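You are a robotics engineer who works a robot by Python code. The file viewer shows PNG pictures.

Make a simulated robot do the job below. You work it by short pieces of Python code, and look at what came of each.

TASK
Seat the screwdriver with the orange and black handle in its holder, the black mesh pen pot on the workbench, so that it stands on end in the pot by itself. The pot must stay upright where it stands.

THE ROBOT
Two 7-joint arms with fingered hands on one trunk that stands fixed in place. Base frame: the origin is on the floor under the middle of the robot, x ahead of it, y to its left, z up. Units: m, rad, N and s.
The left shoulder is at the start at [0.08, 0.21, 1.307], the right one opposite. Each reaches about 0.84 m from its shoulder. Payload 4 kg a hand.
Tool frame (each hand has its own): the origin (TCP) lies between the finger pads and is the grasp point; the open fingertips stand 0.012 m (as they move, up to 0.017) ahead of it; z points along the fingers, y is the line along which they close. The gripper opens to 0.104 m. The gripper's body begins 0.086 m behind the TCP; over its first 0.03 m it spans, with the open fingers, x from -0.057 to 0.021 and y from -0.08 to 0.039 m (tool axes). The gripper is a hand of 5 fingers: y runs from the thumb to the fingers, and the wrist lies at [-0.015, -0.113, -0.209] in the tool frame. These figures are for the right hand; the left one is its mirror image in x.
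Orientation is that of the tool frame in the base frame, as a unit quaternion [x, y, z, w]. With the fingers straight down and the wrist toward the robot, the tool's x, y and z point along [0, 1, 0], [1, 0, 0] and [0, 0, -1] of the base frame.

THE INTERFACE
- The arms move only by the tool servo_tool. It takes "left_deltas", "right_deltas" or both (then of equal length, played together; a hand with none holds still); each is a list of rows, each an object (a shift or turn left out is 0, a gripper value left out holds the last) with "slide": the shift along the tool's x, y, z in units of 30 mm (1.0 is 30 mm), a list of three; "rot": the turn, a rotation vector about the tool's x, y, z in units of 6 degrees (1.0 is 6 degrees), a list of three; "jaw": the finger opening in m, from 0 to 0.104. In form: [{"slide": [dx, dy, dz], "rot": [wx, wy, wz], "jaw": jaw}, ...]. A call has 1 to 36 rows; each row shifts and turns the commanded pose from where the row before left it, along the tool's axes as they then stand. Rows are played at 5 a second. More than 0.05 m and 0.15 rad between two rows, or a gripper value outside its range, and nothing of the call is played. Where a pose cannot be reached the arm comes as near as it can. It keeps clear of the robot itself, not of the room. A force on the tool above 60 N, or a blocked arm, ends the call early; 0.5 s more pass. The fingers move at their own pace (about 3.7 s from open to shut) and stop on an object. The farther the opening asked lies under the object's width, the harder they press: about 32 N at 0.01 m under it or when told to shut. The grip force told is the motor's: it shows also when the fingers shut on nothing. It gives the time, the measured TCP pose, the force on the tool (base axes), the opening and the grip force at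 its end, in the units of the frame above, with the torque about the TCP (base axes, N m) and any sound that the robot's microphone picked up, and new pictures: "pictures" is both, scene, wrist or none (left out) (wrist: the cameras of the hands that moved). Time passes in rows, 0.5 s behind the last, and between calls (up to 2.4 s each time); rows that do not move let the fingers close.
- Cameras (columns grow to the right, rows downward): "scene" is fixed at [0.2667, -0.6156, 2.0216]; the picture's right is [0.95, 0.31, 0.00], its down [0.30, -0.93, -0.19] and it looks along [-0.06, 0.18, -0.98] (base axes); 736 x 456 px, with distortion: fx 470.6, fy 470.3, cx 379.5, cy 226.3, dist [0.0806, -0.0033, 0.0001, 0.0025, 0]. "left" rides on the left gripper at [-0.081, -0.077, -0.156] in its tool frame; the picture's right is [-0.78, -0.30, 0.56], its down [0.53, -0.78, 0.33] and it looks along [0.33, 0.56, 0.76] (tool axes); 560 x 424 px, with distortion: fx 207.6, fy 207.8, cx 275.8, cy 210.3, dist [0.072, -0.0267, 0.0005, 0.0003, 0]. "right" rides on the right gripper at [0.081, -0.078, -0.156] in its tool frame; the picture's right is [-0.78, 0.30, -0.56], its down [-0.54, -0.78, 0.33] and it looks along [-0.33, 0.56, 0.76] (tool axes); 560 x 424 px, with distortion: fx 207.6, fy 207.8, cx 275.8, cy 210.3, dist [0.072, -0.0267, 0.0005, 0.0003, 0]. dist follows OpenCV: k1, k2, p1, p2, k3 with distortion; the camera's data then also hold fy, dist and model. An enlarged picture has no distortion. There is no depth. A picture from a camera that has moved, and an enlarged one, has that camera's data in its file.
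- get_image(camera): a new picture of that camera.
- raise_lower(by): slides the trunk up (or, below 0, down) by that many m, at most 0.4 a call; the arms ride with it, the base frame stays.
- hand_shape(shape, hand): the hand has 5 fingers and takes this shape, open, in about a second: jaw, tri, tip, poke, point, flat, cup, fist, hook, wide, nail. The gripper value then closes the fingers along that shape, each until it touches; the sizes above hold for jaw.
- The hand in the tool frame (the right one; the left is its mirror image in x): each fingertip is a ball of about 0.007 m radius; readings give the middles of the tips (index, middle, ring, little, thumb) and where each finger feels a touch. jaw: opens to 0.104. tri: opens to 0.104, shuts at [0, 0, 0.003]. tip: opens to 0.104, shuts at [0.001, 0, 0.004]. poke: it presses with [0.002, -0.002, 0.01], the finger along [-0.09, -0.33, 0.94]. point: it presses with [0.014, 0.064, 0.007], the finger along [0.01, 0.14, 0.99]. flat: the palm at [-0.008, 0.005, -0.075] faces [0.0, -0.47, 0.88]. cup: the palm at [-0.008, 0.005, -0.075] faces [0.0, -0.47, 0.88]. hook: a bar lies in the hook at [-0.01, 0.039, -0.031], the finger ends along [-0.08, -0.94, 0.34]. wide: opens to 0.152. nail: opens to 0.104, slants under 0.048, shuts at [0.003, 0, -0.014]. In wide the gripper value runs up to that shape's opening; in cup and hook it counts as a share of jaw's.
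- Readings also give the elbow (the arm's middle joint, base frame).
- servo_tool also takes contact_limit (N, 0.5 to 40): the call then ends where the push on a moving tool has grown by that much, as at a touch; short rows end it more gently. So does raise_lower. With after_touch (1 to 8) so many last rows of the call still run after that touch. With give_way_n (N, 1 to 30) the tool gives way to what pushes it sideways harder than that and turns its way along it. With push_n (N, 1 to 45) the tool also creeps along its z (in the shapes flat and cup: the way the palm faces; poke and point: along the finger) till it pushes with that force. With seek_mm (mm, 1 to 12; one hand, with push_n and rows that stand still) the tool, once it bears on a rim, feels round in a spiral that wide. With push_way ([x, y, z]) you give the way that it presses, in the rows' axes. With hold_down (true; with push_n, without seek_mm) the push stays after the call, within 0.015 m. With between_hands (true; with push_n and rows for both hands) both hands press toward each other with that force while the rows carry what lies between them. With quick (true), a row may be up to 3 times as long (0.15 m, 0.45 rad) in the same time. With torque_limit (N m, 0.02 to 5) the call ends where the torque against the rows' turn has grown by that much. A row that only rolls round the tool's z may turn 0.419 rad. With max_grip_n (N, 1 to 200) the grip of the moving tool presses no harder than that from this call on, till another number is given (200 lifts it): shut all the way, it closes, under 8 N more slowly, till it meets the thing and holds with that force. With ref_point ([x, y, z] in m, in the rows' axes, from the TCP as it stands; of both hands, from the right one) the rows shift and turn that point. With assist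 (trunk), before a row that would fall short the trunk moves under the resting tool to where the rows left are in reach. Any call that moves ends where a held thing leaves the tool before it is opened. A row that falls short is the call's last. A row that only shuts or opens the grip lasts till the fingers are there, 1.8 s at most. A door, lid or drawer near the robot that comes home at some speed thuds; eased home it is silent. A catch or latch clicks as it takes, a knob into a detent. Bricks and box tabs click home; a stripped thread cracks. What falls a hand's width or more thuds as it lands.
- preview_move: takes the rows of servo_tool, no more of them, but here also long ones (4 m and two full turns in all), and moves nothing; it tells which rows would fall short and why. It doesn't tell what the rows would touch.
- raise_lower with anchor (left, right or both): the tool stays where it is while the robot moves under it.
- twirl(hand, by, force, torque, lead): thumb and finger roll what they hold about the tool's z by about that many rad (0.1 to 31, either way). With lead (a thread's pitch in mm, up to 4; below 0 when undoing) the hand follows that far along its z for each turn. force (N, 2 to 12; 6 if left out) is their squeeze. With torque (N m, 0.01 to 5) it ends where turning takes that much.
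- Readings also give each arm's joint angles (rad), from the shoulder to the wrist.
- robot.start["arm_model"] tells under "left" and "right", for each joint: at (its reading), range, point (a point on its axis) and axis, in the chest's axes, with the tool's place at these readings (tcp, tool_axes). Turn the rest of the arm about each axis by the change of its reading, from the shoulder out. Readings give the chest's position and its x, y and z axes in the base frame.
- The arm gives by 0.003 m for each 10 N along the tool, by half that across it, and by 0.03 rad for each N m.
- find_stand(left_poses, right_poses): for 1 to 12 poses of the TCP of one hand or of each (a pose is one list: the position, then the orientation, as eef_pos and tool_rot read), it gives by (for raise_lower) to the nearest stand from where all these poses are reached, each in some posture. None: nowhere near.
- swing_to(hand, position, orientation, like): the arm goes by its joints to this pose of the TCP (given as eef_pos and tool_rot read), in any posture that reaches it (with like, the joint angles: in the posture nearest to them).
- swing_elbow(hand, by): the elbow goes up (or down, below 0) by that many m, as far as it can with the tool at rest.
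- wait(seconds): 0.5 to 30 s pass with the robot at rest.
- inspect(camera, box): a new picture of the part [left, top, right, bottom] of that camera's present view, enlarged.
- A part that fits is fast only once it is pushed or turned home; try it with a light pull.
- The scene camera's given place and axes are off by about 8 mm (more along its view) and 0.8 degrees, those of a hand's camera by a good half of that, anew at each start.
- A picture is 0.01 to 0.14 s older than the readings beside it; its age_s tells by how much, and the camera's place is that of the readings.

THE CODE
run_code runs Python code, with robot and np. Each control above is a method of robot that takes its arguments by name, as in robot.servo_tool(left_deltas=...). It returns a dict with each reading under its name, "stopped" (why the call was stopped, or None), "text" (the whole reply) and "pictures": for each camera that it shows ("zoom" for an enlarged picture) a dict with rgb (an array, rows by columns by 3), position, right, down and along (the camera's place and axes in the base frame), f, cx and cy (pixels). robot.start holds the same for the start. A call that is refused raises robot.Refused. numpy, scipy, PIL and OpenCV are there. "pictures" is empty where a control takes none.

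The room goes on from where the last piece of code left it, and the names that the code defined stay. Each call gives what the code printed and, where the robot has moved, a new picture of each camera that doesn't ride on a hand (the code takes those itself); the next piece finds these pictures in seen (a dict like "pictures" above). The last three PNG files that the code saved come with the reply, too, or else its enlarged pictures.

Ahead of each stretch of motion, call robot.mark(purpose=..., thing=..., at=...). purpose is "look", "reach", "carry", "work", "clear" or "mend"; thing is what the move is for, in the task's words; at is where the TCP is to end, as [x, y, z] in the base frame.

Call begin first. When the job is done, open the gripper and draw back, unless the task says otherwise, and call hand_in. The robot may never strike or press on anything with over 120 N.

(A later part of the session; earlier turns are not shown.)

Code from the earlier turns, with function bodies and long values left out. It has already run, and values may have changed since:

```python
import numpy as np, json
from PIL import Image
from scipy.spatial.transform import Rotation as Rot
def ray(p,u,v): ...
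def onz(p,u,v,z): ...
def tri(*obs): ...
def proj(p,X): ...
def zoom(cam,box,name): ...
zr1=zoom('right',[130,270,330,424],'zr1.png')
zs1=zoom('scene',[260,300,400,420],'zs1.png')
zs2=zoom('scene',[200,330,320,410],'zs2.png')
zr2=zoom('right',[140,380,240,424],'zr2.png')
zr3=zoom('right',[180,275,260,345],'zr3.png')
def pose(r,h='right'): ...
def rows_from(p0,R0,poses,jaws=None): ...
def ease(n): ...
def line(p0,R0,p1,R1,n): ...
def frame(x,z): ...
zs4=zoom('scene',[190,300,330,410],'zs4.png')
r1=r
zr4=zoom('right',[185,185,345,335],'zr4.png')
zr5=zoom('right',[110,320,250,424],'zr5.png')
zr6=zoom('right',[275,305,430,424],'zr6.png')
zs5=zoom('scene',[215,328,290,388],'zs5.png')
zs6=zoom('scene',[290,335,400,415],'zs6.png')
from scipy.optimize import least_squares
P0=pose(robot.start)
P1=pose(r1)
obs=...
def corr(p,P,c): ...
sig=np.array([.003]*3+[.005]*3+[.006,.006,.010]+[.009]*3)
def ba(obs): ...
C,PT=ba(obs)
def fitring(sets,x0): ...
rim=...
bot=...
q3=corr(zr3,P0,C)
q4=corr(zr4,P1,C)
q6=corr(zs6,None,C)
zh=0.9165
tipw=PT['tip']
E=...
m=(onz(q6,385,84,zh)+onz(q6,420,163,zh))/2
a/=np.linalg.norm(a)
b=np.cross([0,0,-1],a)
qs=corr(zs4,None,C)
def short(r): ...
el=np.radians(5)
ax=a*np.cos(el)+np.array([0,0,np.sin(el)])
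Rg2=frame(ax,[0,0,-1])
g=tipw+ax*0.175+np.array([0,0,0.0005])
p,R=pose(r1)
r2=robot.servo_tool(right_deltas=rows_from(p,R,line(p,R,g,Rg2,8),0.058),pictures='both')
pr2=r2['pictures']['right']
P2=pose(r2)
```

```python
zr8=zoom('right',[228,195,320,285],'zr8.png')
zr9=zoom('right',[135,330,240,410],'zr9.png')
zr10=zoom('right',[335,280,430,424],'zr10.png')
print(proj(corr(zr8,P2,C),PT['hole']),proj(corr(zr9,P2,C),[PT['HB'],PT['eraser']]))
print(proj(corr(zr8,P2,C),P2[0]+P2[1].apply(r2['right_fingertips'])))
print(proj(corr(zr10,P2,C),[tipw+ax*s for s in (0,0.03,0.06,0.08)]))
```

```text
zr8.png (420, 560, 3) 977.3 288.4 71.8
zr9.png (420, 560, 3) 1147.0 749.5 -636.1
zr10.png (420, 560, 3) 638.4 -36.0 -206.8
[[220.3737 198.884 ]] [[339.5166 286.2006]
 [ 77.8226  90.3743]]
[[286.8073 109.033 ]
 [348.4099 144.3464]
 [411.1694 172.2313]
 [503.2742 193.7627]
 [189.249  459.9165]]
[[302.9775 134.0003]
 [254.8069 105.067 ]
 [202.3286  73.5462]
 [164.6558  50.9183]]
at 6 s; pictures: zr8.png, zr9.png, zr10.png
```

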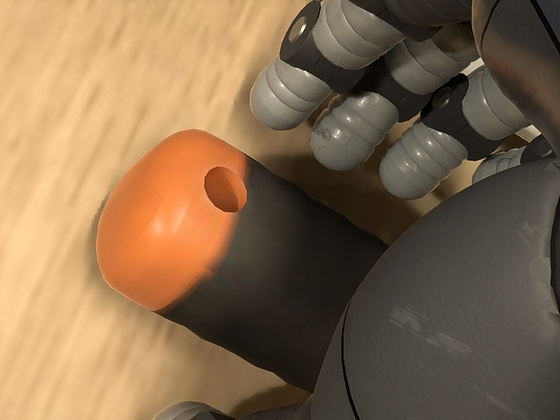

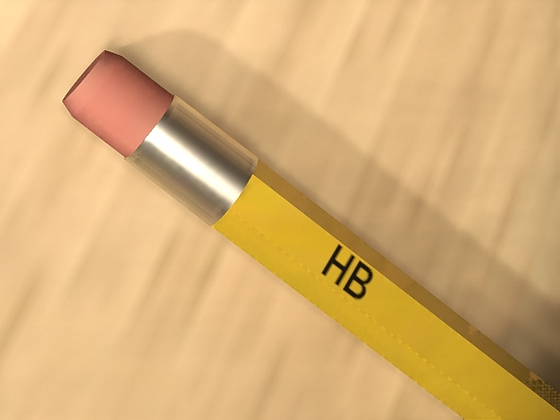

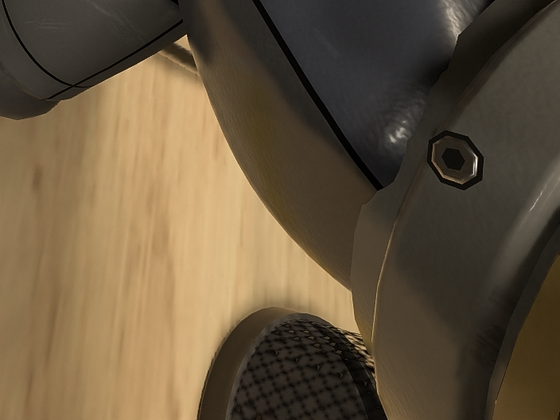

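```python
obs['hole'].append((zr8,225.5,189,P2));obs['HB'].append((zr9,347,272,P2));obs['eraser'].append((zr9,84,75,P2))
known=[(zr8,279,101,P2,P2[0]+P2[1].apply(r2['right_fingertips'][0])),(zr8,340,141,P2,P2[0]+P2[1].apply(r2['right_fingertips'][1])),(zr8,409,169,P2,P2[0]+P2[1].apply(r2['right_fingertips'][2]))]
def ba(obs,known):
    names=list(obs)
    def res(x):
        c=x[:12];out=list(c/sig)
        for i,n in enumerate(names):
            X=x[12+3*i:15+3*i]
            for p,u,v,P in obs[n]:
                s=0.0008 if P is None else 0.0025
                out+=list((proj(corr(p,P,c),X)[0]-[u,v])/p['f']/s)
        for p,u,v,P,X in known: out+=list((proj(corr(p,P,c),X)[0]-[u,v])/p['f']/0.005)
        return np.array(out)
    x0=np.concatenate([np.zeros(12)]+[tri(*[o[:3] for o in obs[n]])[0] for n in names])
    s=least_squares(res,x0,x_scale=0.01)
    cov=np.linalg.inv(s.jac.T@s.jac);sd=np.sqrt(np.diag(cov))
    print('cost',s.cost,'c',s.x[:12])
    for i,n in enumerate(names):print(n,s.x[12+3*i:15+3*i],sd[12+3*i:15+3*i])
    return s.x[:12],{n:s.x[12+3*i:15+3*i] for i,n in enumerate(names)}
C,PT=ba(obs,known)
rimsets=[(zs5,None,[(164,240),(320,78),(469,220),(310,388),(205,133),(210,348),(428,338)]),
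 (zr6,P1,[(385,300),(333,335),(302,410),(450,330),(491,400)]),(zr2,P0,[(350,288),(260,325),(190,405),(430,325),(467,400)])]
botsets=[(zs5,None,[(538,200),(410,67),(500,108),(505,299),(440,342)]),
 (zr6,P1,[(140,226),(80,266),(48,335),(39,400)]),(zr2,P0,[(270,181),(170,222),(100,315),(75,400)]),(zr10,P2,[(270,307),(222,345),(198,410)])]
rim=fitring(rimsets,rim);bot=fitring(botsets,bot)
for n in('hole','tip'):print(n,'in tool',P2[1].inv().apply(PT[n]-P2[0]))
```

```text
cost 12.830892974305828 c [-0.0019  0.0009 -0.0022 -0.0139  0.0019  0.0043 -0.      0.0015 -0.0092
  0.004  -0.001  -0.0034]
tip [ 0.0984 -0.8456  0.9079] [0.0012 0.0017 0.0024]
knot [ 0.0844 -0.8554  0.904 ] [0.0013 0.0017 0.0024]
hole [ 0.2352 -0.7141  0.9359] [0.0007 0.0013 0.0023]
T [ 0.2772 -0.8022  0.9219] [0.0009 0.0018 0.0029]
HB [ 0.1623 -0.647   0.9088] [0.001  0.001  0.0032]
eraser [ 0.1965 -0.6269  0.9076] [0.0009 0.001  0.0051]
[ 0.0305 -0.7749  0.9959  0.0415] 0.0023156174536731883
[ 0.0304 -0.7752  0.903   0.0407] 0.0009130611902903527
hole in tool [ 0.0191  0.0007 -0.0142]
tip in tool [-0.1723 -0.0022 -0.0021]
at 6 s; pictures: none, as the robot has not moved
```

```python
r3=robot.servo_tool(right_deltas=[{'jaw':0.0}],max_grip_n=20,pictures='both')
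short(r3);P3=pose(r3)
zr11=zoom('right',[228,195,380,320],'zr11.png')
zs8=zoom('scene',[260,330,380,415],'zs8.png')
```

```text
stopped None
t 7.7
right_eef_pos [0.2217, -0.7265, 0.9198]
right_tool_rot [0.924, 0.38, 0.039, -0.014]
right_contact_force [0.3, -0.6, 0.3]
right_torque [0.0, 0.02, -0.05]
right_gripper_width 0.0259
right_grip_force 13.4
right_fingertips [[0.0051, 0.0184, 0.0042], [-0.0106, 0.0191, 0.0036], [-0.0268, 0.0179, -0.0001], [-0.0427, 0.0162, -0.0119], [0.0021, -0.0219, 0.0035]]
right_joint angles [1.587, 0.651, -0.171, 1.101, 0.555, -1.262, -0.648]
right_elbow [0.0739, -0.3731, 1.0559]
['right_mean force: [-0.03, -0.13, 0.25]', 'right_shape: jaw', 'right_touch: [[0.0034, 0.0166, 0.0024], [-0.0099, 0.015, 0.0037], [-0.0276, 0.0129, -0.0007], -, [0.002, -0.0172, 0.0045]]', "right joints allow a turn about the tool's z of: [2.443, -1.047]"]
zr11.png (420, 560, 3) 710.2 186.0 52.2
zs8.png (454, 736, 3) 2561.8 689.7 -560.5
at 8 s; pictures: scene, zr11.png, zs8.png
```

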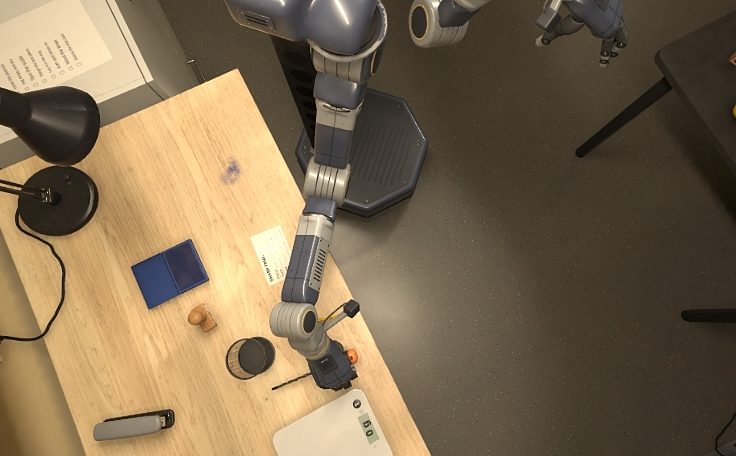

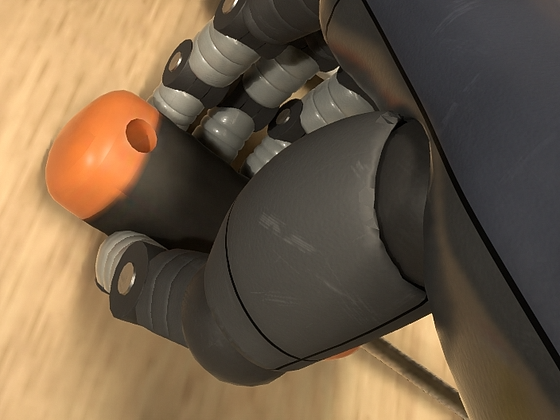

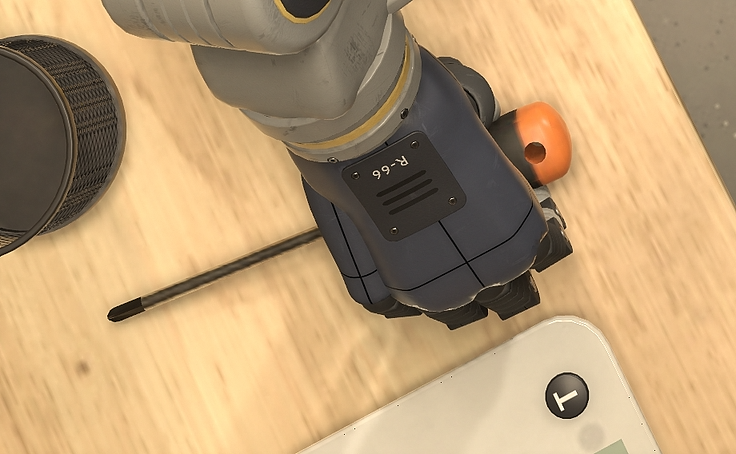

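```python
tipn=onz(corr(zs8,None,C),108,317,PT['tip'][2])
tip_t=P3[1].inv().apply(tipn-P3[0]);ctr_t=np.array([0,-0.001,0.002])
u_t=(ctr_t-tip_t)/np.linalg.norm(ctr_t-tip_t);print(tip_t,u_t,P3[1].apply(u_t))
def orient(e,phi):
    e,phi=np.radians([e,phi])
    W=frame([np.cos(e)*np.cos(phi),np.cos(e)*np.sin(phi),np.sin(e)],[np.sin(e)*np.cos(phi),np.sin(e)*np.sin(phi),-np.cos(e)])
    return W*frame(u_t,[0,0,1]).inv()
p,R=P3
pm=np.array([0.212,-0.742,1.075]);Rm=orient(15,29)
w=(R.inv()*Rm).as_rotvec()
path=[(p+(pm-p)*np.array([s*s,s*s,s]),R*Rot.from_rotvec(w*s*s)) for s in ease(10)]
for q,Q in path:
    t=q+Q.apply(tip_t);print(t,round(np.linalg.norm(t[:2]-rim[:2]),3))
Ro=orient(62,-30);po=np.array([rim[0],rim[1],1.02])-Ro.apply(tip_t)
Rf=orient(57,-30);af=np.array([np.cos(np.radians(-30)),np.sin(np.radians(-30)),0]);pf=np.array([rim[0],rim[1],0.908])-af*0.034-Rf.apply(tip_t)
print(po,pf)
pv=robot.preview_move(right_deltas=rows_from(p,R,path+line(pm,Rm,po,Ro,12)+line(po,Ro,pf,Rf,8)));print(pv['text'])
if pv['text'].startswith('every row'):
    robot.mark(purpose='carry',thing='screwdriver with the orange and black handle',at=pf.tolist())
    r4=robot.servo_tool(right_deltas=rows_from(p,R,path),pictures='both')
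    short(r4);P4=pose(r4)
    zr12=zoom('right',[228,195,400,350],'zr12.png')
    zs9=zoom('scene',[220,325,380,430],'zs9.png')
```

```text
[-0.1703 -0.0184 -0.0023] [0.9945 0.1018 0.0252] [0.7774 0.6264 0.0576]
[ 0.088  -0.8329  0.9117] 0.082
[ 0.0878 -0.8329  0.9224] 0.082
[ 0.0869 -0.8326  0.9385] 0.081
[ 0.085  -0.8318  0.9574] 0.079
[ 0.0818 -0.8305  0.9769] 0.076
[ 0.0778 -0.8286  0.9947] 0.072
[ 0.0737 -0.8261  1.0093] 0.067
[ 0.0702 -0.8237  1.0201] 0.063
[ 0.068  -0.8218  1.0266] 0.06
[ 0.0672 -0.8211  1.0287] 0.059
[ 0.0981 -0.8151  1.1722] [ 0.0799 -0.8046  1.0528]
every row is in reach
right fingertips at the last pose, as now bent (base frame): [[0.077, -0.824, 1.057], [0.068, -0.821, 1.043], [0.058, -0.816, 1.031], [0.042, -0.806, 1.023], [0.093, -0.786, 1.05]]
stopped stopped in row 8 (right hand): the held thing left the tool; the commanded pose is now the measured one
t 9.6
right_eef_pos [0.2138, -0.7387, 1.0558]
right_tool_rot [0.94, 0.317, 0.119, -0.026]
right_contact_force [-0.3, 0.0, 0.2]
right_torque [-0.01, 0.0, 0.03]
right_gripper_width 0.0087
right_grip_force 0.0
right_fingertips [[0.0061, 0.0106, 0.003], [-0.0112, 0.0111, 0.002], [-0.0287, 0.0138, -0.0005], [-0.0421, 0.011, -0.0119], [0.0, -0.0063, 0.0012]]
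right_joint angles [1.611, 0.859, -0.101, 1.204, 0.613, -1.555, -0.372]
right_elbow [0.0682, -0.425, 1.0951]
['right_shape: jaw', "right joints allow a turn about the tool's z of: [2.443, -1.047]", 'stopped in row 8 (right hand): the held thing left the tool; the commanded pose is now the measured one']
zr12.png (420, 560, 3) 577.4 177.2 42.4
zs9.png (454, 736, 3) 2072.5 714.7 -430.2
at 10 s; pictures: scene, zr12.png, zs9.png
```

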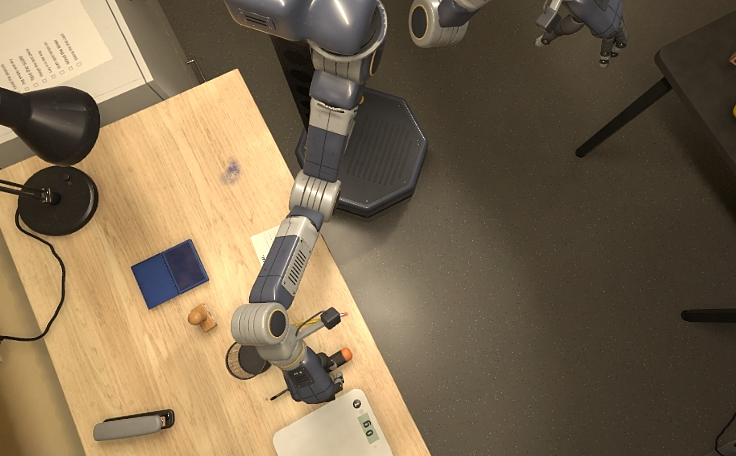

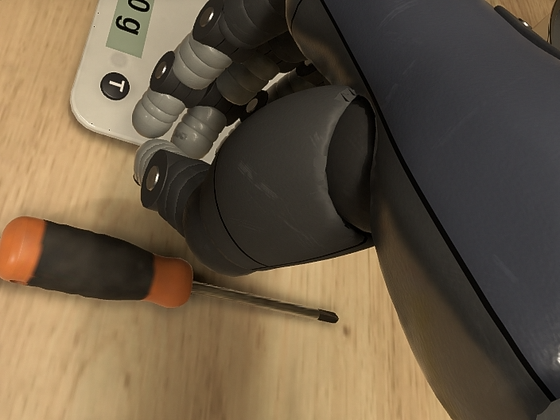

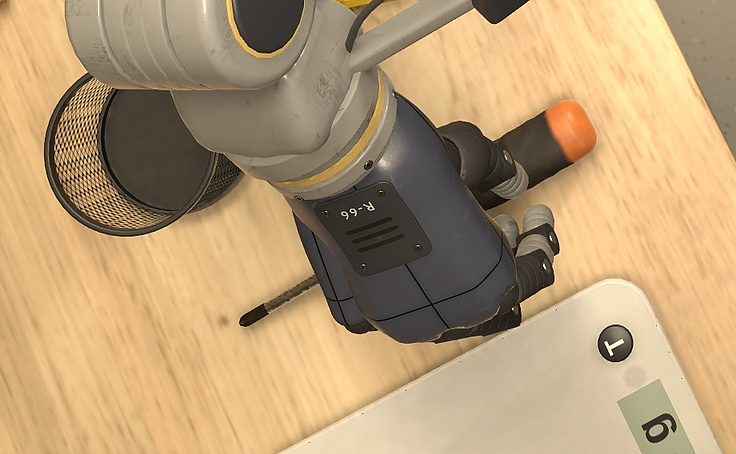

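```python
pr4=r4['pictures']['right']
Image.fromarray(pr4['rgb']).resize((1120,848),Image.LANCZOS).save('r4.png')
zr13=zoom('right',[200,245,345,335],'zr13.png')
zs10=zoom('scene',[262,335,372,412],'zs10.png')
```

```text
zr13.png (420, 560, 3) 810.2 292.5 -94.7
zs10.png (454, 736, 3) 2827.7 741.2 -648.5
at 10 s; pictures: r4.png, zr13.png, zs10.png
```

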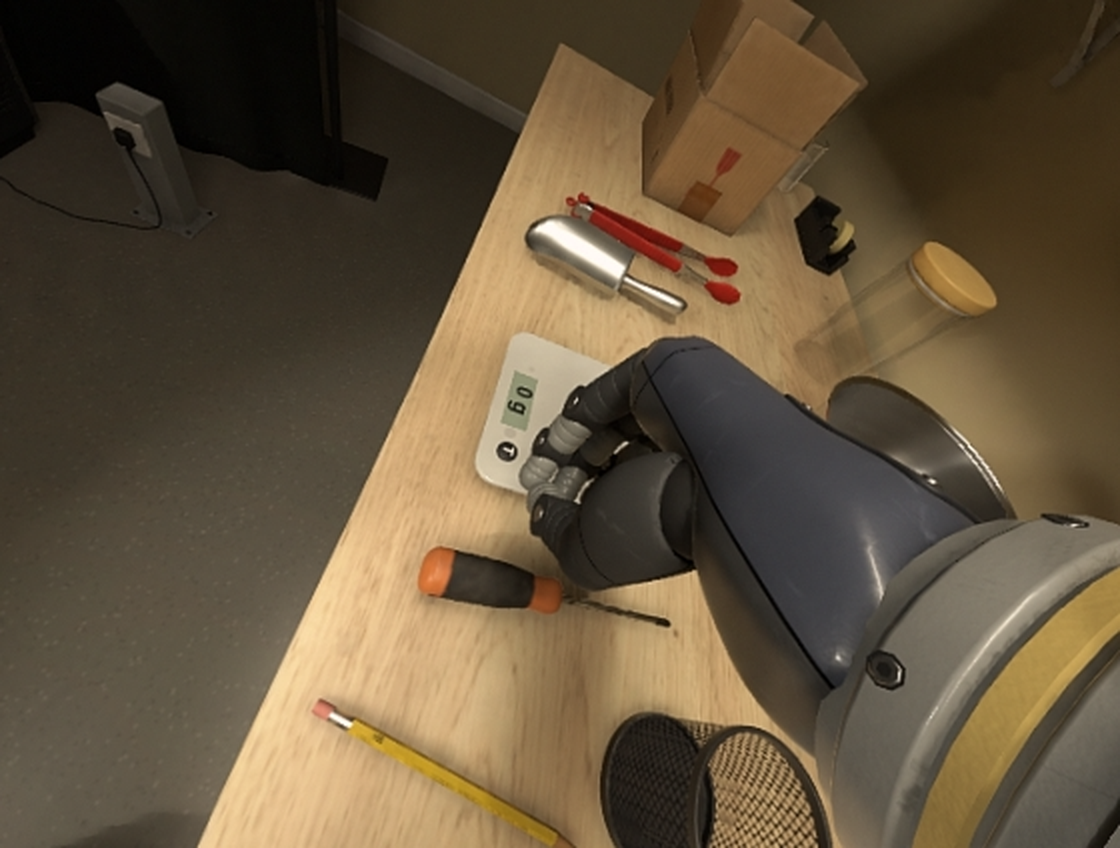

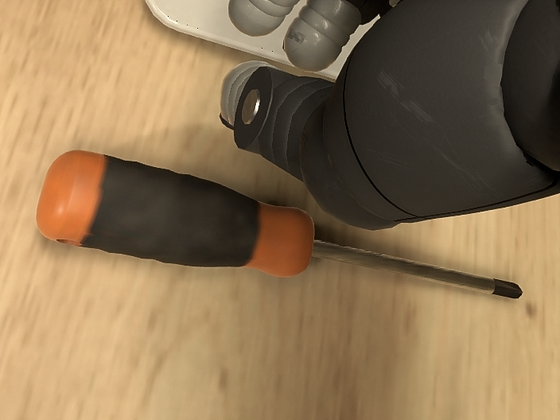

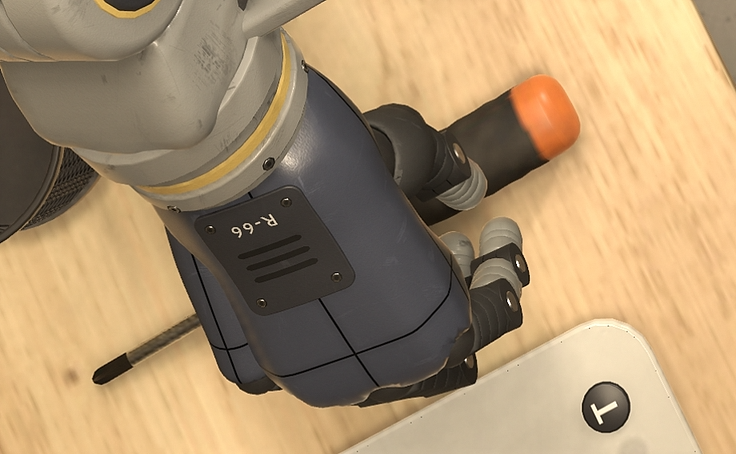

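```python
q13=corr(zr13,P4,C);q10=corr(zs10,None,C)
print('knot',tri((q13,537,310),(q10,72,376)),PT['knot'])
tip2,e=tri((q13,522,293),(q10,92,379));print('tip',tip2,e)
# axis from silhouette mid-planes
def plane(p,pa,pb):
    o,d1=ray(p,*pa);_,d2=ray(p,*pb);n=np.cross(d1,d2);n/=np.linalg.norm(n);return n,n@o
n1,c1=plane(q13,(95,201),(522,292));n2,c2=plane(q10,(529,125),(92,379))
d=np.cross(n1,n2);d/=np.linalg.norm(d);d*=np.sign(d[0]);print('axis',d,np.degrees(np.arcsin(d[2])),np.degrees(np.arctan2(d[1],d[0])))
def sr(p,u,v,o0,d):
    o,w=ray(p,u,v);n=np.cross(d,w);n/=np.linalg.norm(n)
    st=np.linalg.lstsq(np.stack([d,-w],1),o-o0,rcond=None)[0]
    return round(st[0],4),round((o-o0)@n,4)
for uv in [(37,195),(105,154),(88,247),(160,167),(150,259),(215,183),(205,266),(258,201),(248,265),(290,206),(283,277),(314,238),(312,257),(400,259),(400,276)]:print(uv,sr(q13,*uv,tip2,d))
for uv in [(510,89),(548,161),(572,101)]:print(uv,sr(q10,*uv,tip2,d))
print([tip2+d*s for s in(0.11,0.153,0.19)])
print('pot',proj(corr(zs9,None,C),[[rim[0]+rim[3]*np.cos(t),rim[1]+rim[3]*np.sin(t),rim[2]] for t in np.radians([198,288])]))
```

```text
knot (array([ 0.0866, -0.8531,  0.9154]), [0.00013160466426942444, 0.00013160466426923696]) [ 0.0844 -0.8554  0.904 ]
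tip [ 0.0943 -0.8523  0.9139] [0.0006751887140137341, 0.0006751887140137308]
axis [0.6765 0.7356 0.0346] 1.9846689779736 47.39907608496663
(37, 195) (np.float64(0.2027), np.float64(0.001))
(105, 154) (np.float64(0.1837), np.float64(-0.0171))
(88, 247) (np.float64(0.1808), np.float64(0.014))
(160, 167) (np.float64(0.1629), np.float64(-0.017))
(150, 259) (np.float64(0.1583), np.float64(0.014))
(215, 183) (np.float64(0.1409), np.float64(-0.0158))
(205, 266) (np.float64(0.1378), np.float64(0.0127))
(258, 201) (np.float64(0.1227), np.float64(-0.013))
(248, 265) (np.float64(0.1215), np.float64(0.0096))
(290, 206) (np.float64(0.1095), np.float64(-0.0138))
(283, 277) (np.float64(0.107), np.float64(0.0112))
(314, 238) (np.float64(0.0971), np.float64(-0.0044))
(312, 257) (np.float64(0.0966), np.float64(0.0024))
(400, 259) (np.float64(0.059), np.float64(-0.0035))
(400, 276) (np.float64(0.058), np.float64(0.0026))
(510, 89) (np.float64(0.1846), np.float64(0.0156))
(548, 161) (np.float64(0.1845), np.float64(-0.0142))
(572, 101) (np.float64(0.2028), np.float64(0.0003))
[array([ 0.1687, -0.7714,  0.9178]), array([ 0.1978, -0.7398,  0.9192]), array([ 0.2228, -0.7125,  0.9205])]
pot [[ 43.9046 146.2434]
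 [127.1416 237.2518]]
at 10 s; pictures: none, as the robot has not moved
```

```python
tip2=onz(q10,92,379,0.905);m2=onz(q10,529,125,0.919)
print(tip2,onz(q13,522,293,0.905),m2,onz(q13,95,201,0.919))
tip2=(tip2+onz(q13,522,293,0.905))/2;m2=(m2*2+onz(q13,95,201,0.919))/3
ax2=(m2-tip2)/np.linalg.norm(m2-tip2);phi2=np.degrees(np.arctan2(ax2[1],ax2[0]))
u_t=np.array([np.cos(np.radians(5)),np.sin(np.radians(5)),0])
Rg3=orient(4,phi2);g2=tip2+ax2*0.151;print(g2,phi2)
p,R=P4
robot.mark(purpose='mend',thing='screwdriver with the orange and black handle',at=[g2[0],g2[1],0.914])
g2a=np.array([g2[0],g2[1],0.924])
r5=robot.servo_tool(right_deltas=rows_from(p,R,line(p,R,g2a,Rg3,12),0.058),pictures='wrist')
short(r5);P5=pose(r5)
zr14=zoom('right',[205,185,380,330],'zr14.png')
if r5['stopped'] is None and abs(r5['right_contact_force'][2])<3:
    p,R=P5
    r6=robot.servo_tool(right_deltas=rows_from(p,R,[(p-np.array([0,0,0.002*(i+1)]),R) for i in range(8)]),contact_limit=2.5,pictures='wrist')
    short(r6);P6=pose(r6)
    zr15=zoom('right',[205,185,380,330],'zr15.png')
```

```text
[ 0.0923 -0.854   0.905 ] [ 0.092  -0.8584  0.905 ] [ 0.2186 -0.7163  0.919 ] [ 0.2186 -0.719   0.919 ]
[ 0.1935 -0.7448  0.9162] 47.706578014277696
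stopped None
t 12.5
right_eef_pos [0.1937, -0.7445, 0.924]
right_tool_rot [0.896, 0.443, 0.034, -0.011]
right_contact_force [-0.3, -0.1, 0.3]
right_torque [0.01, 0.02, 0.04]
right_gripper_width 0.0565
right_grip_force 0.1
right_fingertips [[0.0057, 0.0361, 0.0044], [-0.0111, 0.0355, 0.0052], [-0.0277, 0.037, 0.0001], [-0.0426, 0.038, -0.0117], [0.0002, -0.0371, 0.0031]]
right_joint angles [1.635, 0.756, -0.141, 0.946, 0.644, -1.314, -0.881]
right_elbow [0.0646, -0.402, 1.0759]
['right_shape: jaw', "right joints allow a turn about the tool's z of: [2.443, -0.698]"]
zr14.png (420, 560, 3) 612.4 232.4 74.5
stopped stopped in row 8 (right hand): the force on the tool changed by as much as was asked; the commanded pose now lies on the row's line, as far along as the tool got
t 14.7
right_eef_pos [0.1936, -0.7443, 0.9122]
right_tool_rot [0.896, 0.443, 0.034, -0.01]
right_contact_force [0.1, -0.6, 0.7]
right_torque [-0.03, -0.02, -0.02]
right_gripper_width 0.0577
right_grip_force 0.0
right_fingertips [[0.0057, 0.0361, 0.0044], [-0.0111, 0.0355, 0.0052], [-0.0277, 0.037, 0.0001], [-0.0426, 0.038, -0.0117], [0.0002, -0.0371, 0.0031]]
right_joint angles [1.634, 0.745, -0.138, 0.923, 0.648, -1.286, -0.902]
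right_elbow [0.064, -0.3981, 1.073]
['right_shape: jaw', 'right_touch: [-, [-0.0147, 0.0354, 0.0114], -, -, -]', "right joints allow a turn about the tool's z of: [2.443, -0.698]", "stopped in row 8 (right hand): the force on the tool changed by as much as was asked; the commanded pose now lies on the row's line, as far along as the tool got"]
zr15.png (420, 560, 3) 612.4 232.4 74.5
at 15 s; pictures: scene, zr14.png, zr15.png
```

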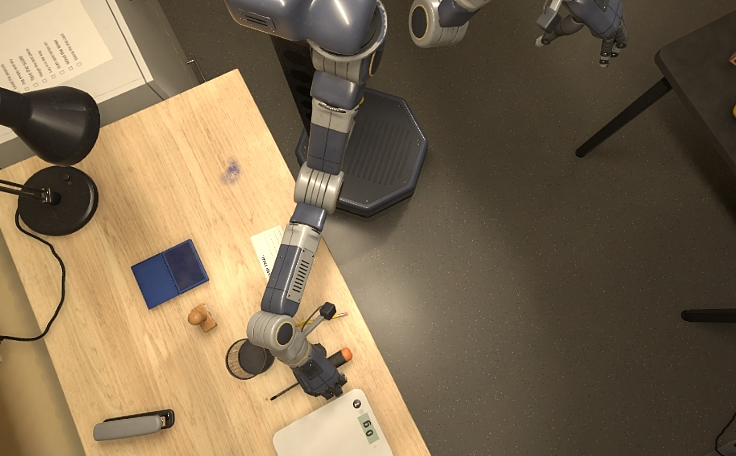

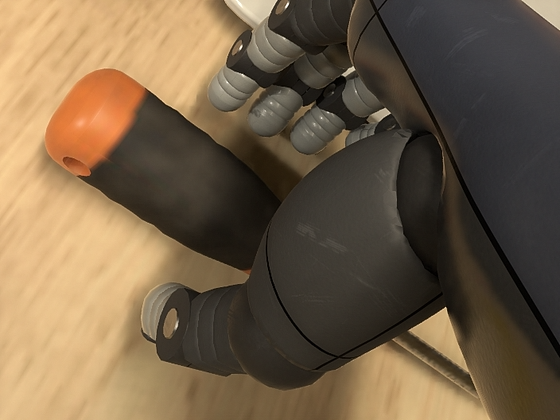

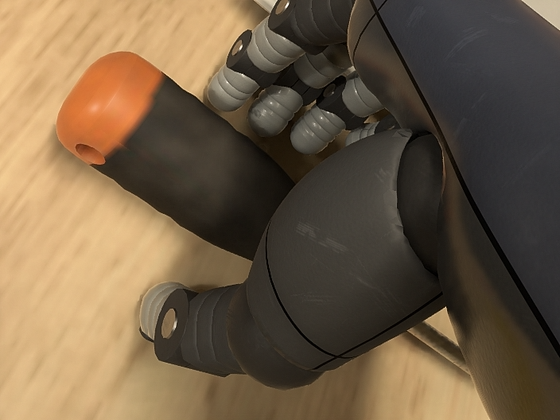

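```python
p,R=P6
rows=rows_from(p,R,[(p+np.array([0,0,0.0015]),R)],0.0)+[{'jaw':0.0}]*7
r7=robot.servo_tool(right_deltas=rows,max_grip_n=32,pictures='both')
short(r7);P7=pose(r7)
zr16=zoom('right',[205,185,380,330],'zr16.png')
zs11=zoom('scene',[260,330,380,415],'zs11.png')
```

```text
stopped None
t 16.8
right_eef_pos [0.1933, -0.7441, 0.9127]
right_tool_rot [0.896, 0.443, 0.034, -0.011]
right_contact_force [-0.2, 0.1, -0.2]
right_torque [0.02, -0.01, -0.04]
right_gripper_width 0.0194
right_grip_force 32.0
right_fingertips [[0.0036, 0.0159, 0.004], [-0.0114, 0.0165, 0.0028], [-0.0269, 0.0129, 0.0], [-0.0433, 0.0124, -0.0124], [0.0025, -0.0191, 0.002]]
right_joint angles [1.634, 0.745, -0.138, 0.925, 0.646, -1.29, -0.901]
right_elbow [0.064, -0.3981, 1.073]
['right_mean force: [0.04, -0.18, 0.17]', 'right_shape: jaw', 'right_touch: [[0.0035, 0.0144, 0.0029], [-0.0097, 0.011, 0.0025], [-0.0261, 0.0078, -0.0013], -, [0.0009, -0.014, 0.0017]]', "right joints allow a turn about the tool's z of: [2.443, -0.698]"]
zr16.png (420, 560, 3) 612.4 232.4 74.5
zs11.png (454, 736, 3) 2561.8 689.7 -560.5
at 17 s; pictures: scene, zr16.png, zs11.png
```

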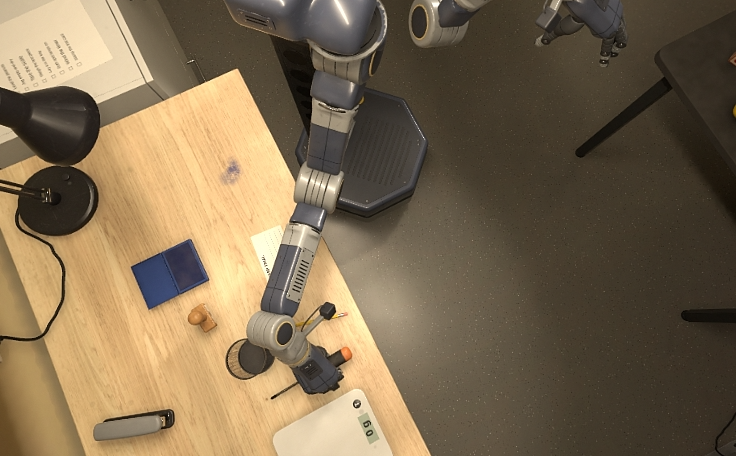

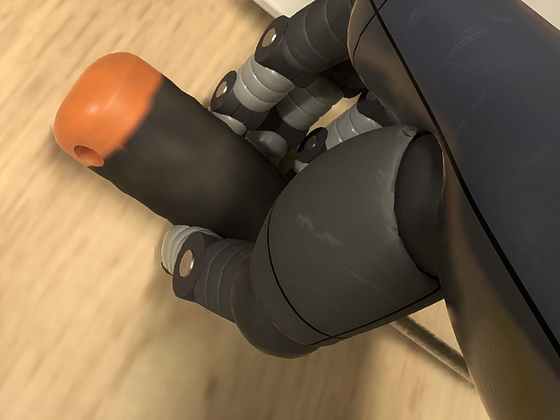

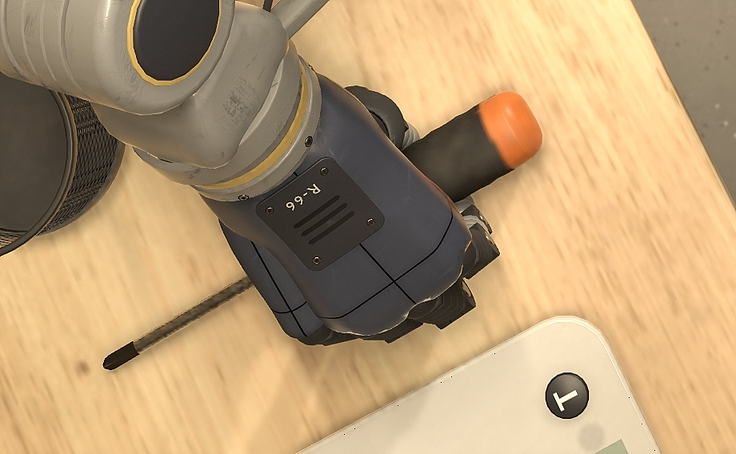

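```python
tipn=onz(corr(zs11,None,C),103,366,0.903)
tip_t=P7[1].inv().apply(tipn-P7[0]);m_t=P7[1].inv().apply(onz(corr(zs11,None,C),494,136,0.918)-P7[0])
u_t=(m_t-tip_t)/np.linalg.norm(m_t-tip_t);print(tip_t,m_t,u_t,P7[1].apply(u_t))
p,R=P7
pm=p+np.array([0,0,0.06]);Rm=orient(16,45)
robot.mark(purpose='carry',thing='screwdriver with the orange and black handle',at=[0.07,-0.79,1.03])
r8=robot.servo_tool(right_deltas=rows_from(p,R,line(p,R,pm,Rm,8)),pictures='both')
short(r8);P8=pose(r8)
zr17=zoom('right',[205,185,380,330],'zr17.png')
zs12=zoom('scene',[260,330,380,415],'zs12.png')
print(proj(corr(zs12,None,C),P8[0]+P8[1].apply([tip_t,m_t])))
```

```text
[-0.1481 -0.0147 -0.0009] [ 0.0375  0.0011 -0.0026] [ 0.9964  0.0845 -0.0093] [0.6698 0.7381 0.0805]
stopped None
t 18.8
right_eef_pos [0.1936, -0.7445, 0.9743]
right_tool_rot [0.899, 0.416, 0.125, -0.047]
right_contact_force [0.9, 0.3, -0.8]
right_torque [0.05, -0.01, 0.02]
right_gripper_width 0.0164
right_grip_force 32.1
right_fingertips [[0.0036, 0.0159, 0.004], [-0.0106, 0.015, 0.0022], [-0.0258, 0.0115, -0.0003], [-0.0421, 0.011, -0.012], [0.0008, -0.0187, 0.0024]]
right_joint angles [1.646, 0.874, -0.072, 0.874, 0.716, -1.478, -0.768]
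right_elbow [0.0596, -0.4265, 1.098]
['right_shape: jaw', 'right_touch: [[0.0037, 0.0138, 0.003], [-0.0103, 0.0107, 0.0036], [-0.0253, 0.0067, -0.001], -, [0.0014, -0.0141, 0.0021]]', "right joints allow a turn about the tool's z of: [2.443, -0.524]"]
zr17.png (420, 560, 3) 612.4 232.4 74.5
zs12.png (454, 736, 3) 2561.8 689.7 -560.5
[[ 87.6541 357.2363]
 [479.9508 157.6012]]
at 19 s; pictures: scene, zr17.png, zs12.png
```

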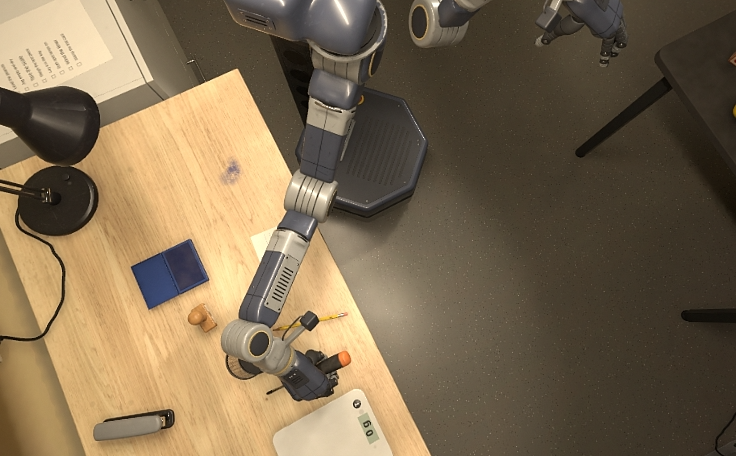

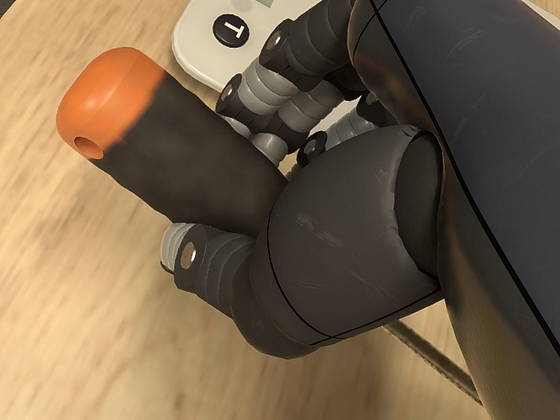

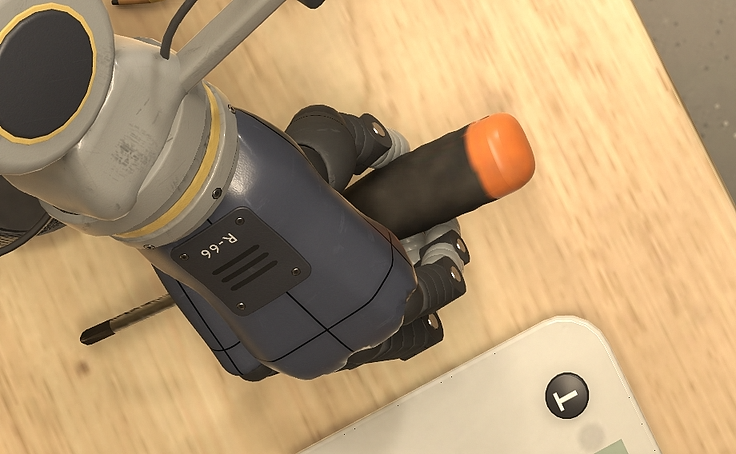

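```python
obs['knot'].append((zr13,537,310,P4));obs['T'].append((zr12,115,86.5,P4))
def ba(obs,known,zs):
    names=list(obs)
    def res(x):
        c=x[:12];out=list(c/sig)
        for i,n in enumerate(names):
            X=x[12+3*i:15+3*i]
            if n in zs: out.append((X[2]-zs[n])/0.0007)
            for p,u,v,P in obs[n]:
                s=0.0008 if P is None else 0.003
                out+=list((proj(corr(p,P,c),X)[0]-[u,v])/p['f']/s)
        for p,u,v,P,X in known: out+=list((proj(corr(p,P,c),X)[0]-[u,v])/p['f']/0.005)
        return np.array(out)
    x0=np.concatenate([np.zeros(12)]+[tri(*[o[:3] for o in obs[n]])[0] for n in names])
    s=least_squares(res,x0,x_scale=0.01)
    print('cost',s.cost,'c',s.x[:12])
    for i,n in enumerate(names):print(n,s.x[12+3*i:15+3*i])
    return s.x[:12],{n:s.x[12+3*i:15+3*i] for i,n in enumerate(names)}
C,PT=ba(obs,known,{'knot':0.900,'HB':0.907})
rim=fitring(rimsets,rim);bot=fitring(botsets,bot)
def inhand(zr,P,hr,sr_,zs,hs,ts):
    qr=corr(zr,P,C);qs=corr(zs,None,C)
    n1,c1=plane(qr,hr,sr_)
    o,d=ray(qs,*ts);t=o+d*(c1-n1@o)/(n1@d)
    o,d=ray(qs,*hs);h=o+d*(c1-n1@o)/(n1@d)
    print('world',t,h,np.linalg.norm(h-t))
    t,h=P[1].inv().apply([t-P[0],h-P[0]]);print('tool',t,h,(h-t)/np.linalg.norm(h-t));return t,h
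inhand(zr16,P7,(130,121),(440,351),zs11,(494,136),(103,366))
tt,hh=inhand(zr17,P8,(131,115),(440,367),zs12,(481,161),(80,340))
```

```text
cost 17.06448009080457 c [-0.0029  0.0024 -0.0012 -0.009   0.0012  0.0048  0.0006  0.0021 -0.0007
  0.0025 -0.0005 -0.0032]
tip [ 0.0966 -0.8491  0.904 ]
knot [ 0.0823 -0.8597  0.9002]
hole [ 0.235  -0.7161  0.933 ]
T [ 0.2776 -0.8054  0.9176]
HB [ 0.1616 -0.6483  0.9069]
eraser [ 0.1959 -0.628   0.9048]
[ 0.0283 -0.7773  0.9936  0.0421] 0.0022139458690918837
[ 0.0284 -0.7776  0.9002  0.041 ] 0.0012156185915552023
world [ 0.0908 -0.8555  0.9038] [ 0.2167 -0.7164  0.9241] 0.1887084424984884
tool [-0.151  -0.0139 -0.0019] [ 0.0369  0.0019 -0.0088] [ 0.9958  0.0835 -0.0368]
world [ 0.0835 -0.8421  0.9353] [ 0.2181 -0.7204  0.9925] 0.1902292723414239
tool [-0.1507 -0.0212 -0.0013] [ 0.0378  0.0033 -0.0085] [ 0.991   0.1287 -0.0376]
at 19 s; pictures: none, as the robot has not moved
```

```python
tip_t=np.array([-0.1495,-0.021,0.0]);u_t=np.array([0.991,0.129,-0.024]);u_t/=np.linalg.norm(u_t)
def orient2(e,phi,rho):
    return orient(e,phi)*Rot.from_rotvec(-u_t*np.radians(rho))
PHI=-5;RHO=45
af=np.array([np.cos(np.radians(PHI)),np.sin(np.radians(PHI)),0])
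pc=np.array([0.0287,-0.7777,0])
Ro=orient2(60,PHI,RHO);po=pc+[0,0,1.02]+af*0.008-Ro.apply(tip_t)
Rf=orient2(57,PHI,RHO);pf=pc+[0,0,0.904]-af*0.036-Rf.apply(tip_t)
print(Rf.as_matrix(),po,pf,'wrist',pf+Rf.apply([-0.015,-0.113,-0.209]),'cam',pf+Rf.apply([0.081,-0.078,-0.156]))
hand=np.array([[-0.043,0.011,-0.012],[-0.043,0.035,-0.012],[-0.045,0.03,-0.025],[-0.047,0.04,-0.045],[-0.047,0.02,-0.075],[-0.047,-0.005,-0.09],[-0.045,-0.03,-0.11],[-0.026,0.0115,0],[0,-0.019,0.002],[0,-0.035,0.002],[0,-0.045,-0.03],[0,-0.04,-0.08]])
for h,X in zip(hand,pf+Rf.apply(hand)):print(h,X,'to rim',round(np.hypot(np.linalg.norm(X[:2]-pc[:2])-0.04,X[2]-0.994),3))
p,R=P8
w=(R.inv()*Ro).as_rotvec();print(np.degrees(np.linalg.norm(w)))
ctrl=p+np.array([0,-0.005,0.20])
path=[((1-s)**2*p+2*s*(1-s)*ctrl+s*s*po,R*Rot.from_rotvec(w*s)) for s in ease(18)]
for q,Q in path:
    t=q+Q.apply(tip_t);print(q,t,round(np.linalg.norm(t[:2]-pc[:2]),3),round((q+Q.apply(hand))[:,2].min(),3))
print(robot.preview_move(right_deltas=rows_from(p,R,path+line(po,Ro,pf,Rf,8)))['text'])
```

```text
[[ 0.6347 -0.5753  0.516 ]
 [ 0.0192 -0.6557 -0.7547]
 [ 0.7725  0.4889 -0.4051]] [ 0.1128 -0.7887  1.15  ] [ 0.0756 -0.7855  1.0298] wrist [ 0.0233 -0.5539  1.0476] cam [ 0.0914 -0.615   1.1174]
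[-0.043  0.011 -0.012] [ 0.0358 -0.7844  1.0068] to rim 0.033
[-0.043  0.035 -0.012] [ 0.022  -0.8002  1.0185] to rim 0.03
[-0.045  0.03  -0.025] [ 0.0169 -0.7871  1.0198] to rim 0.036
[-0.047  0.04  -0.045] [-0.0004 -0.7786  1.0312] to rim 0.039
[-0.047  0.02  -0.075] [-0.0044 -0.7429  1.0336] to rim 0.04
[-0.047 -0.005 -0.09 ] [ 0.0023 -0.7152  1.0275] to rim 0.044
[-0.045 -0.03  -0.11 ] [ 0.0076 -0.6836  1.0249] to rim 0.064
[-0.026   0.0115  0.    ] [ 0.0525 -0.7935  1.0153] to rim 0.024
[ 0.    -0.019  0.002] [ 0.0876 -0.7745  1.0197] to rim 0.032
[ 0.    -0.035  0.002] [ 0.0968 -0.764   1.0118] to rim 0.034
[ 0.    -0.045 -0.03 ] [ 0.0861 -0.7333  1.0199] to rim 0.042
[ 0.   -0.04 -0.08] [ 0.0574 -0.6989  1.0426] to rim 0.066
93.05602809969668
[ 0.1936 -0.7446  0.9773] [ 0.084  -0.8402  0.937 ] 0.083 0.971
[ 0.1935 -0.7448  0.9862] [ 0.0821 -0.8377  0.9443] 0.08 0.98
[ 0.1932 -0.7453  1.0001] [ 0.0791 -0.8336  0.9557] 0.075 0.994
[ 0.1925 -0.7461  1.018 ] [ 0.0751 -0.828   0.9699] 0.068 1.012
[ 0.191  -0.7474  1.0386] [ 0.0705 -0.8213  0.9856] 0.06 1.03
[ 0.1886 -0.7491  1.0603] [ 0.0656 -0.8137  1.0011] 0.052 1.05
[ 0.1849 -0.7515  1.0816] [ 0.0606 -0.8057  1.0152] 0.042 1.069
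[ 0.1798 -0.7545  1.1013] [ 0.056  -0.7979  1.0267] 0.034 1.087
[ 0.1734 -0.7581  1.1182] [ 0.0518 -0.7908  1.035 ] 0.027 1.102
[ 0.1658 -0.7622  1.1318] [ 0.0483 -0.7849  1.0397] 0.021 1.115
[ 0.1572 -0.7666  1.1417] [ 0.0454 -0.7805  1.0412] 0.017 1.124
[ 0.1482 -0.7712  1.1481] [ 0.0431 -0.7776  1.0399] 0.014 1.13
[ 0.1391 -0.7758  1.1515] [ 0.0412 -0.7763  1.0366] 0.013 1.133
[ 0.1306 -0.78    1.1526] [ 0.0396 -0.7761  1.0322] 0.011 1.132
[ 0.1233 -0.7836  1.1522] [ 0.0384 -0.7766  1.0276] 0.01 1.13
[ 0.1176 -0.7864  1.1512] [ 0.0375 -0.7775  1.0236] 0.009 1.127
[ 0.114  -0.7881  1.1503] [ 0.0369 -0.7781  1.0209] 0.008 1.126
[ 0.1128 -0.7887  1.15  ] [ 0.0367 -0.7784  1.02  ] 0.008 1.125
every row is in reach
right fingertips at the last pose, as now bent (base frame): [[0.071, -0.8, 1.039], [0.062, -0.798, 1.026], [0.052, -0.793, 1.013], [0.037, -0.785, 1.006], [0.088, -0.775, 1.019]]
at 19 s; pictures: scene
```

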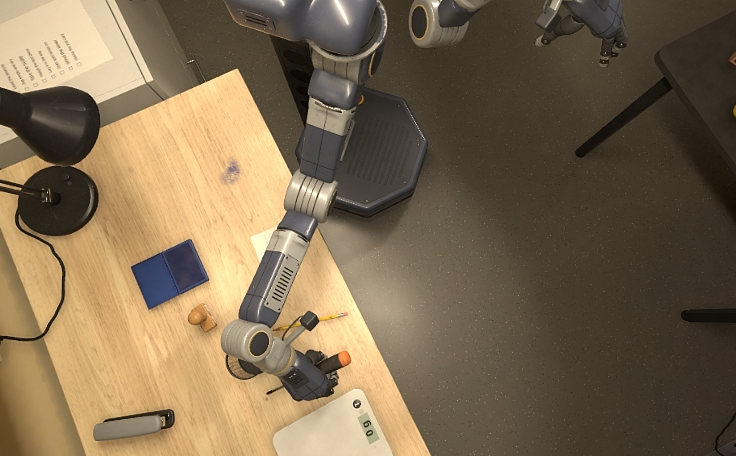

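```python
ctrl=p+np.array([0.02,-0.035,0.21])
path=[((1-s)**2*p+2*s*(1-s)*ctrl+s*s*po,R*Rot.from_rotvec(w*s)) for s in ease(18)]
cl=[]
for q,Q in path:
    t=q+Q.apply(tip_t);cl.append(np.hypot(np.linalg.norm(t[:2]-pc[:2])-0.041,max(0,t[2]-0.995)))
print(np.array(cl))
assert min(cl)>0.02
robot.mark(purpose='carry',thing='screwdriver with the orange and black handle',at=pf.tolist())
r9=robot.servo_tool(right_deltas=rows_from(p,R,path),pictures='both')
short(r9);P9=pose(r9)
pr9=r9['pictures']['right']
Image.fromarray(pr9['rgb']).resize((1120,848),Image.LANCZOS).save('r9.png')
zr18=zoom('right',[205,185,380,330],'zr18.png')
zs13=zoom('scene',[200,310,340,420],'zs13.png')
print(proj(corr(zs13,None,C),P9[0]+P9[1].apply([tip_t,tip_t+u_t*0.188])))
```

```text
[0.043  0.0414 0.0387 0.0348 0.0298 0.0258 0.0299 0.0378 0.045  0.0498
 0.0518 0.0514 0.0493 0.0467 0.0442 0.0425 0.0417 0.0414]
stopped None
t 22.6
right_eef_pos [0.1123, -0.7886, 1.1499]
right_tool_rot [0.809, -0.177, 0.416, 0.375]
right_contact_force [0.0, -0.2, -0.9]
right_torque [0.02, -0.01, 0.02]
right_gripper_width 0.0164
right_grip_force 32.3
right_fingertips [[0.0035, 0.017, 0.0038], [-0.0112, 0.0154, 0.0042], [-0.0284, 0.012, -0.0003], [-0.0431, 0.0116, -0.0121], [-0.0013, -0.019, 0.0019]]
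right_joint angles [1.323, 0.365, 0.394, 1.67, 0.382, -0.517, 0.457]
right_elbow [0.1079, -0.2952, 1.0162]
['right_shape: jaw', 'right_touch: [[0.0041, 0.0123, 0.0028], [-0.0105, 0.0103, 0.003], [-0.0264, 0.0081, -0.0004], [-0.0424, 0.0075, -0.0104], [-0.0007, -0.0151, 0.0024]]', "right joints allow a turn about the tool's z of: [3.84, -0.175]"]
zr18.png (420, 560, 3) 612.4 232.4 74.5
zs13.png (454, 736, 3) 1971.4 821.8 -346.7
[[267.8138 213.3691]
 [365.6683 341.0118]]
at 23 s; pictures: scene, r9.png, zr18.png, zs13.png
```

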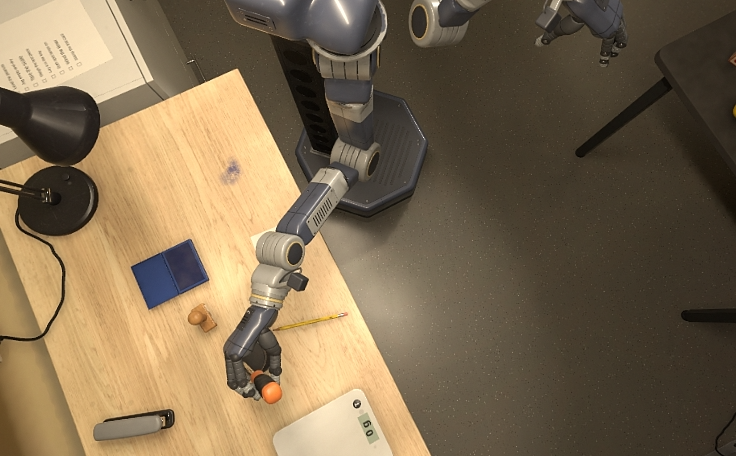

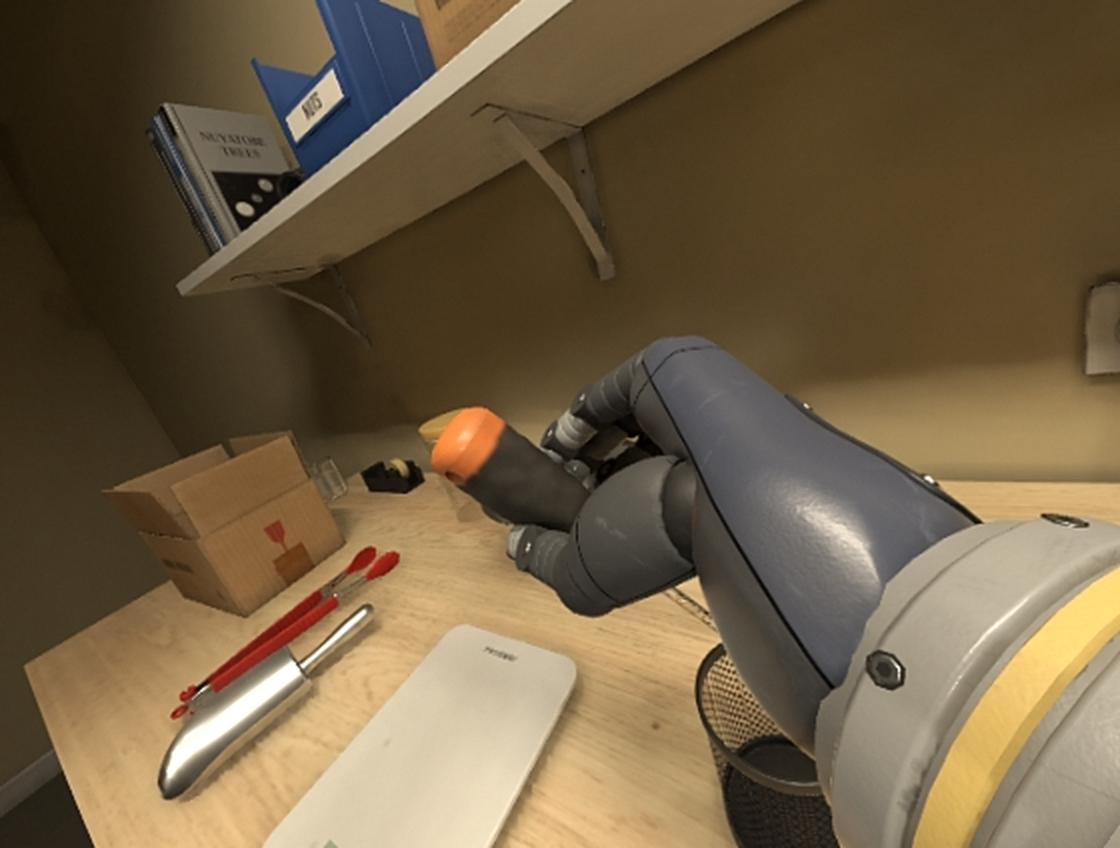

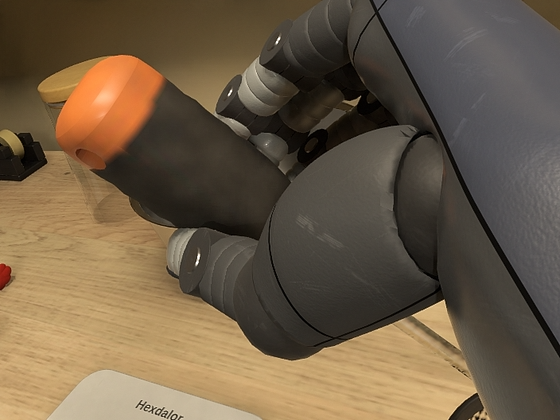

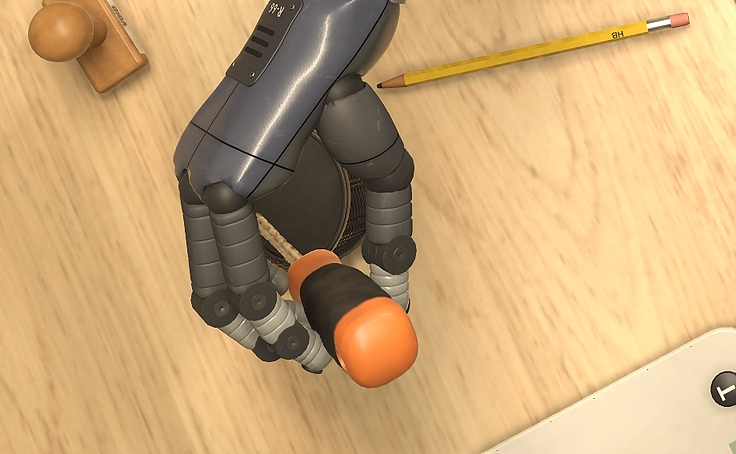

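```python
zs14=zoom('scene',[222,335,302,410],'zs14.png')
zr19=zoom('right',[315,280,430,424],'zr19.png')
zr20=zoom('right',[325,282,375,332],'zr20.png')
```

```text
zs14.png (454, 736, 3) 2895.2 1083.3 -661.5
zr19.png (420, 560, 3) 637.6 -6.3 -206.5
zr20.png (420, 560, 3) 1794.9 -347.1 -605.8
at 23 s; pictures: zs14.png, zr19.png, zr20.png
```

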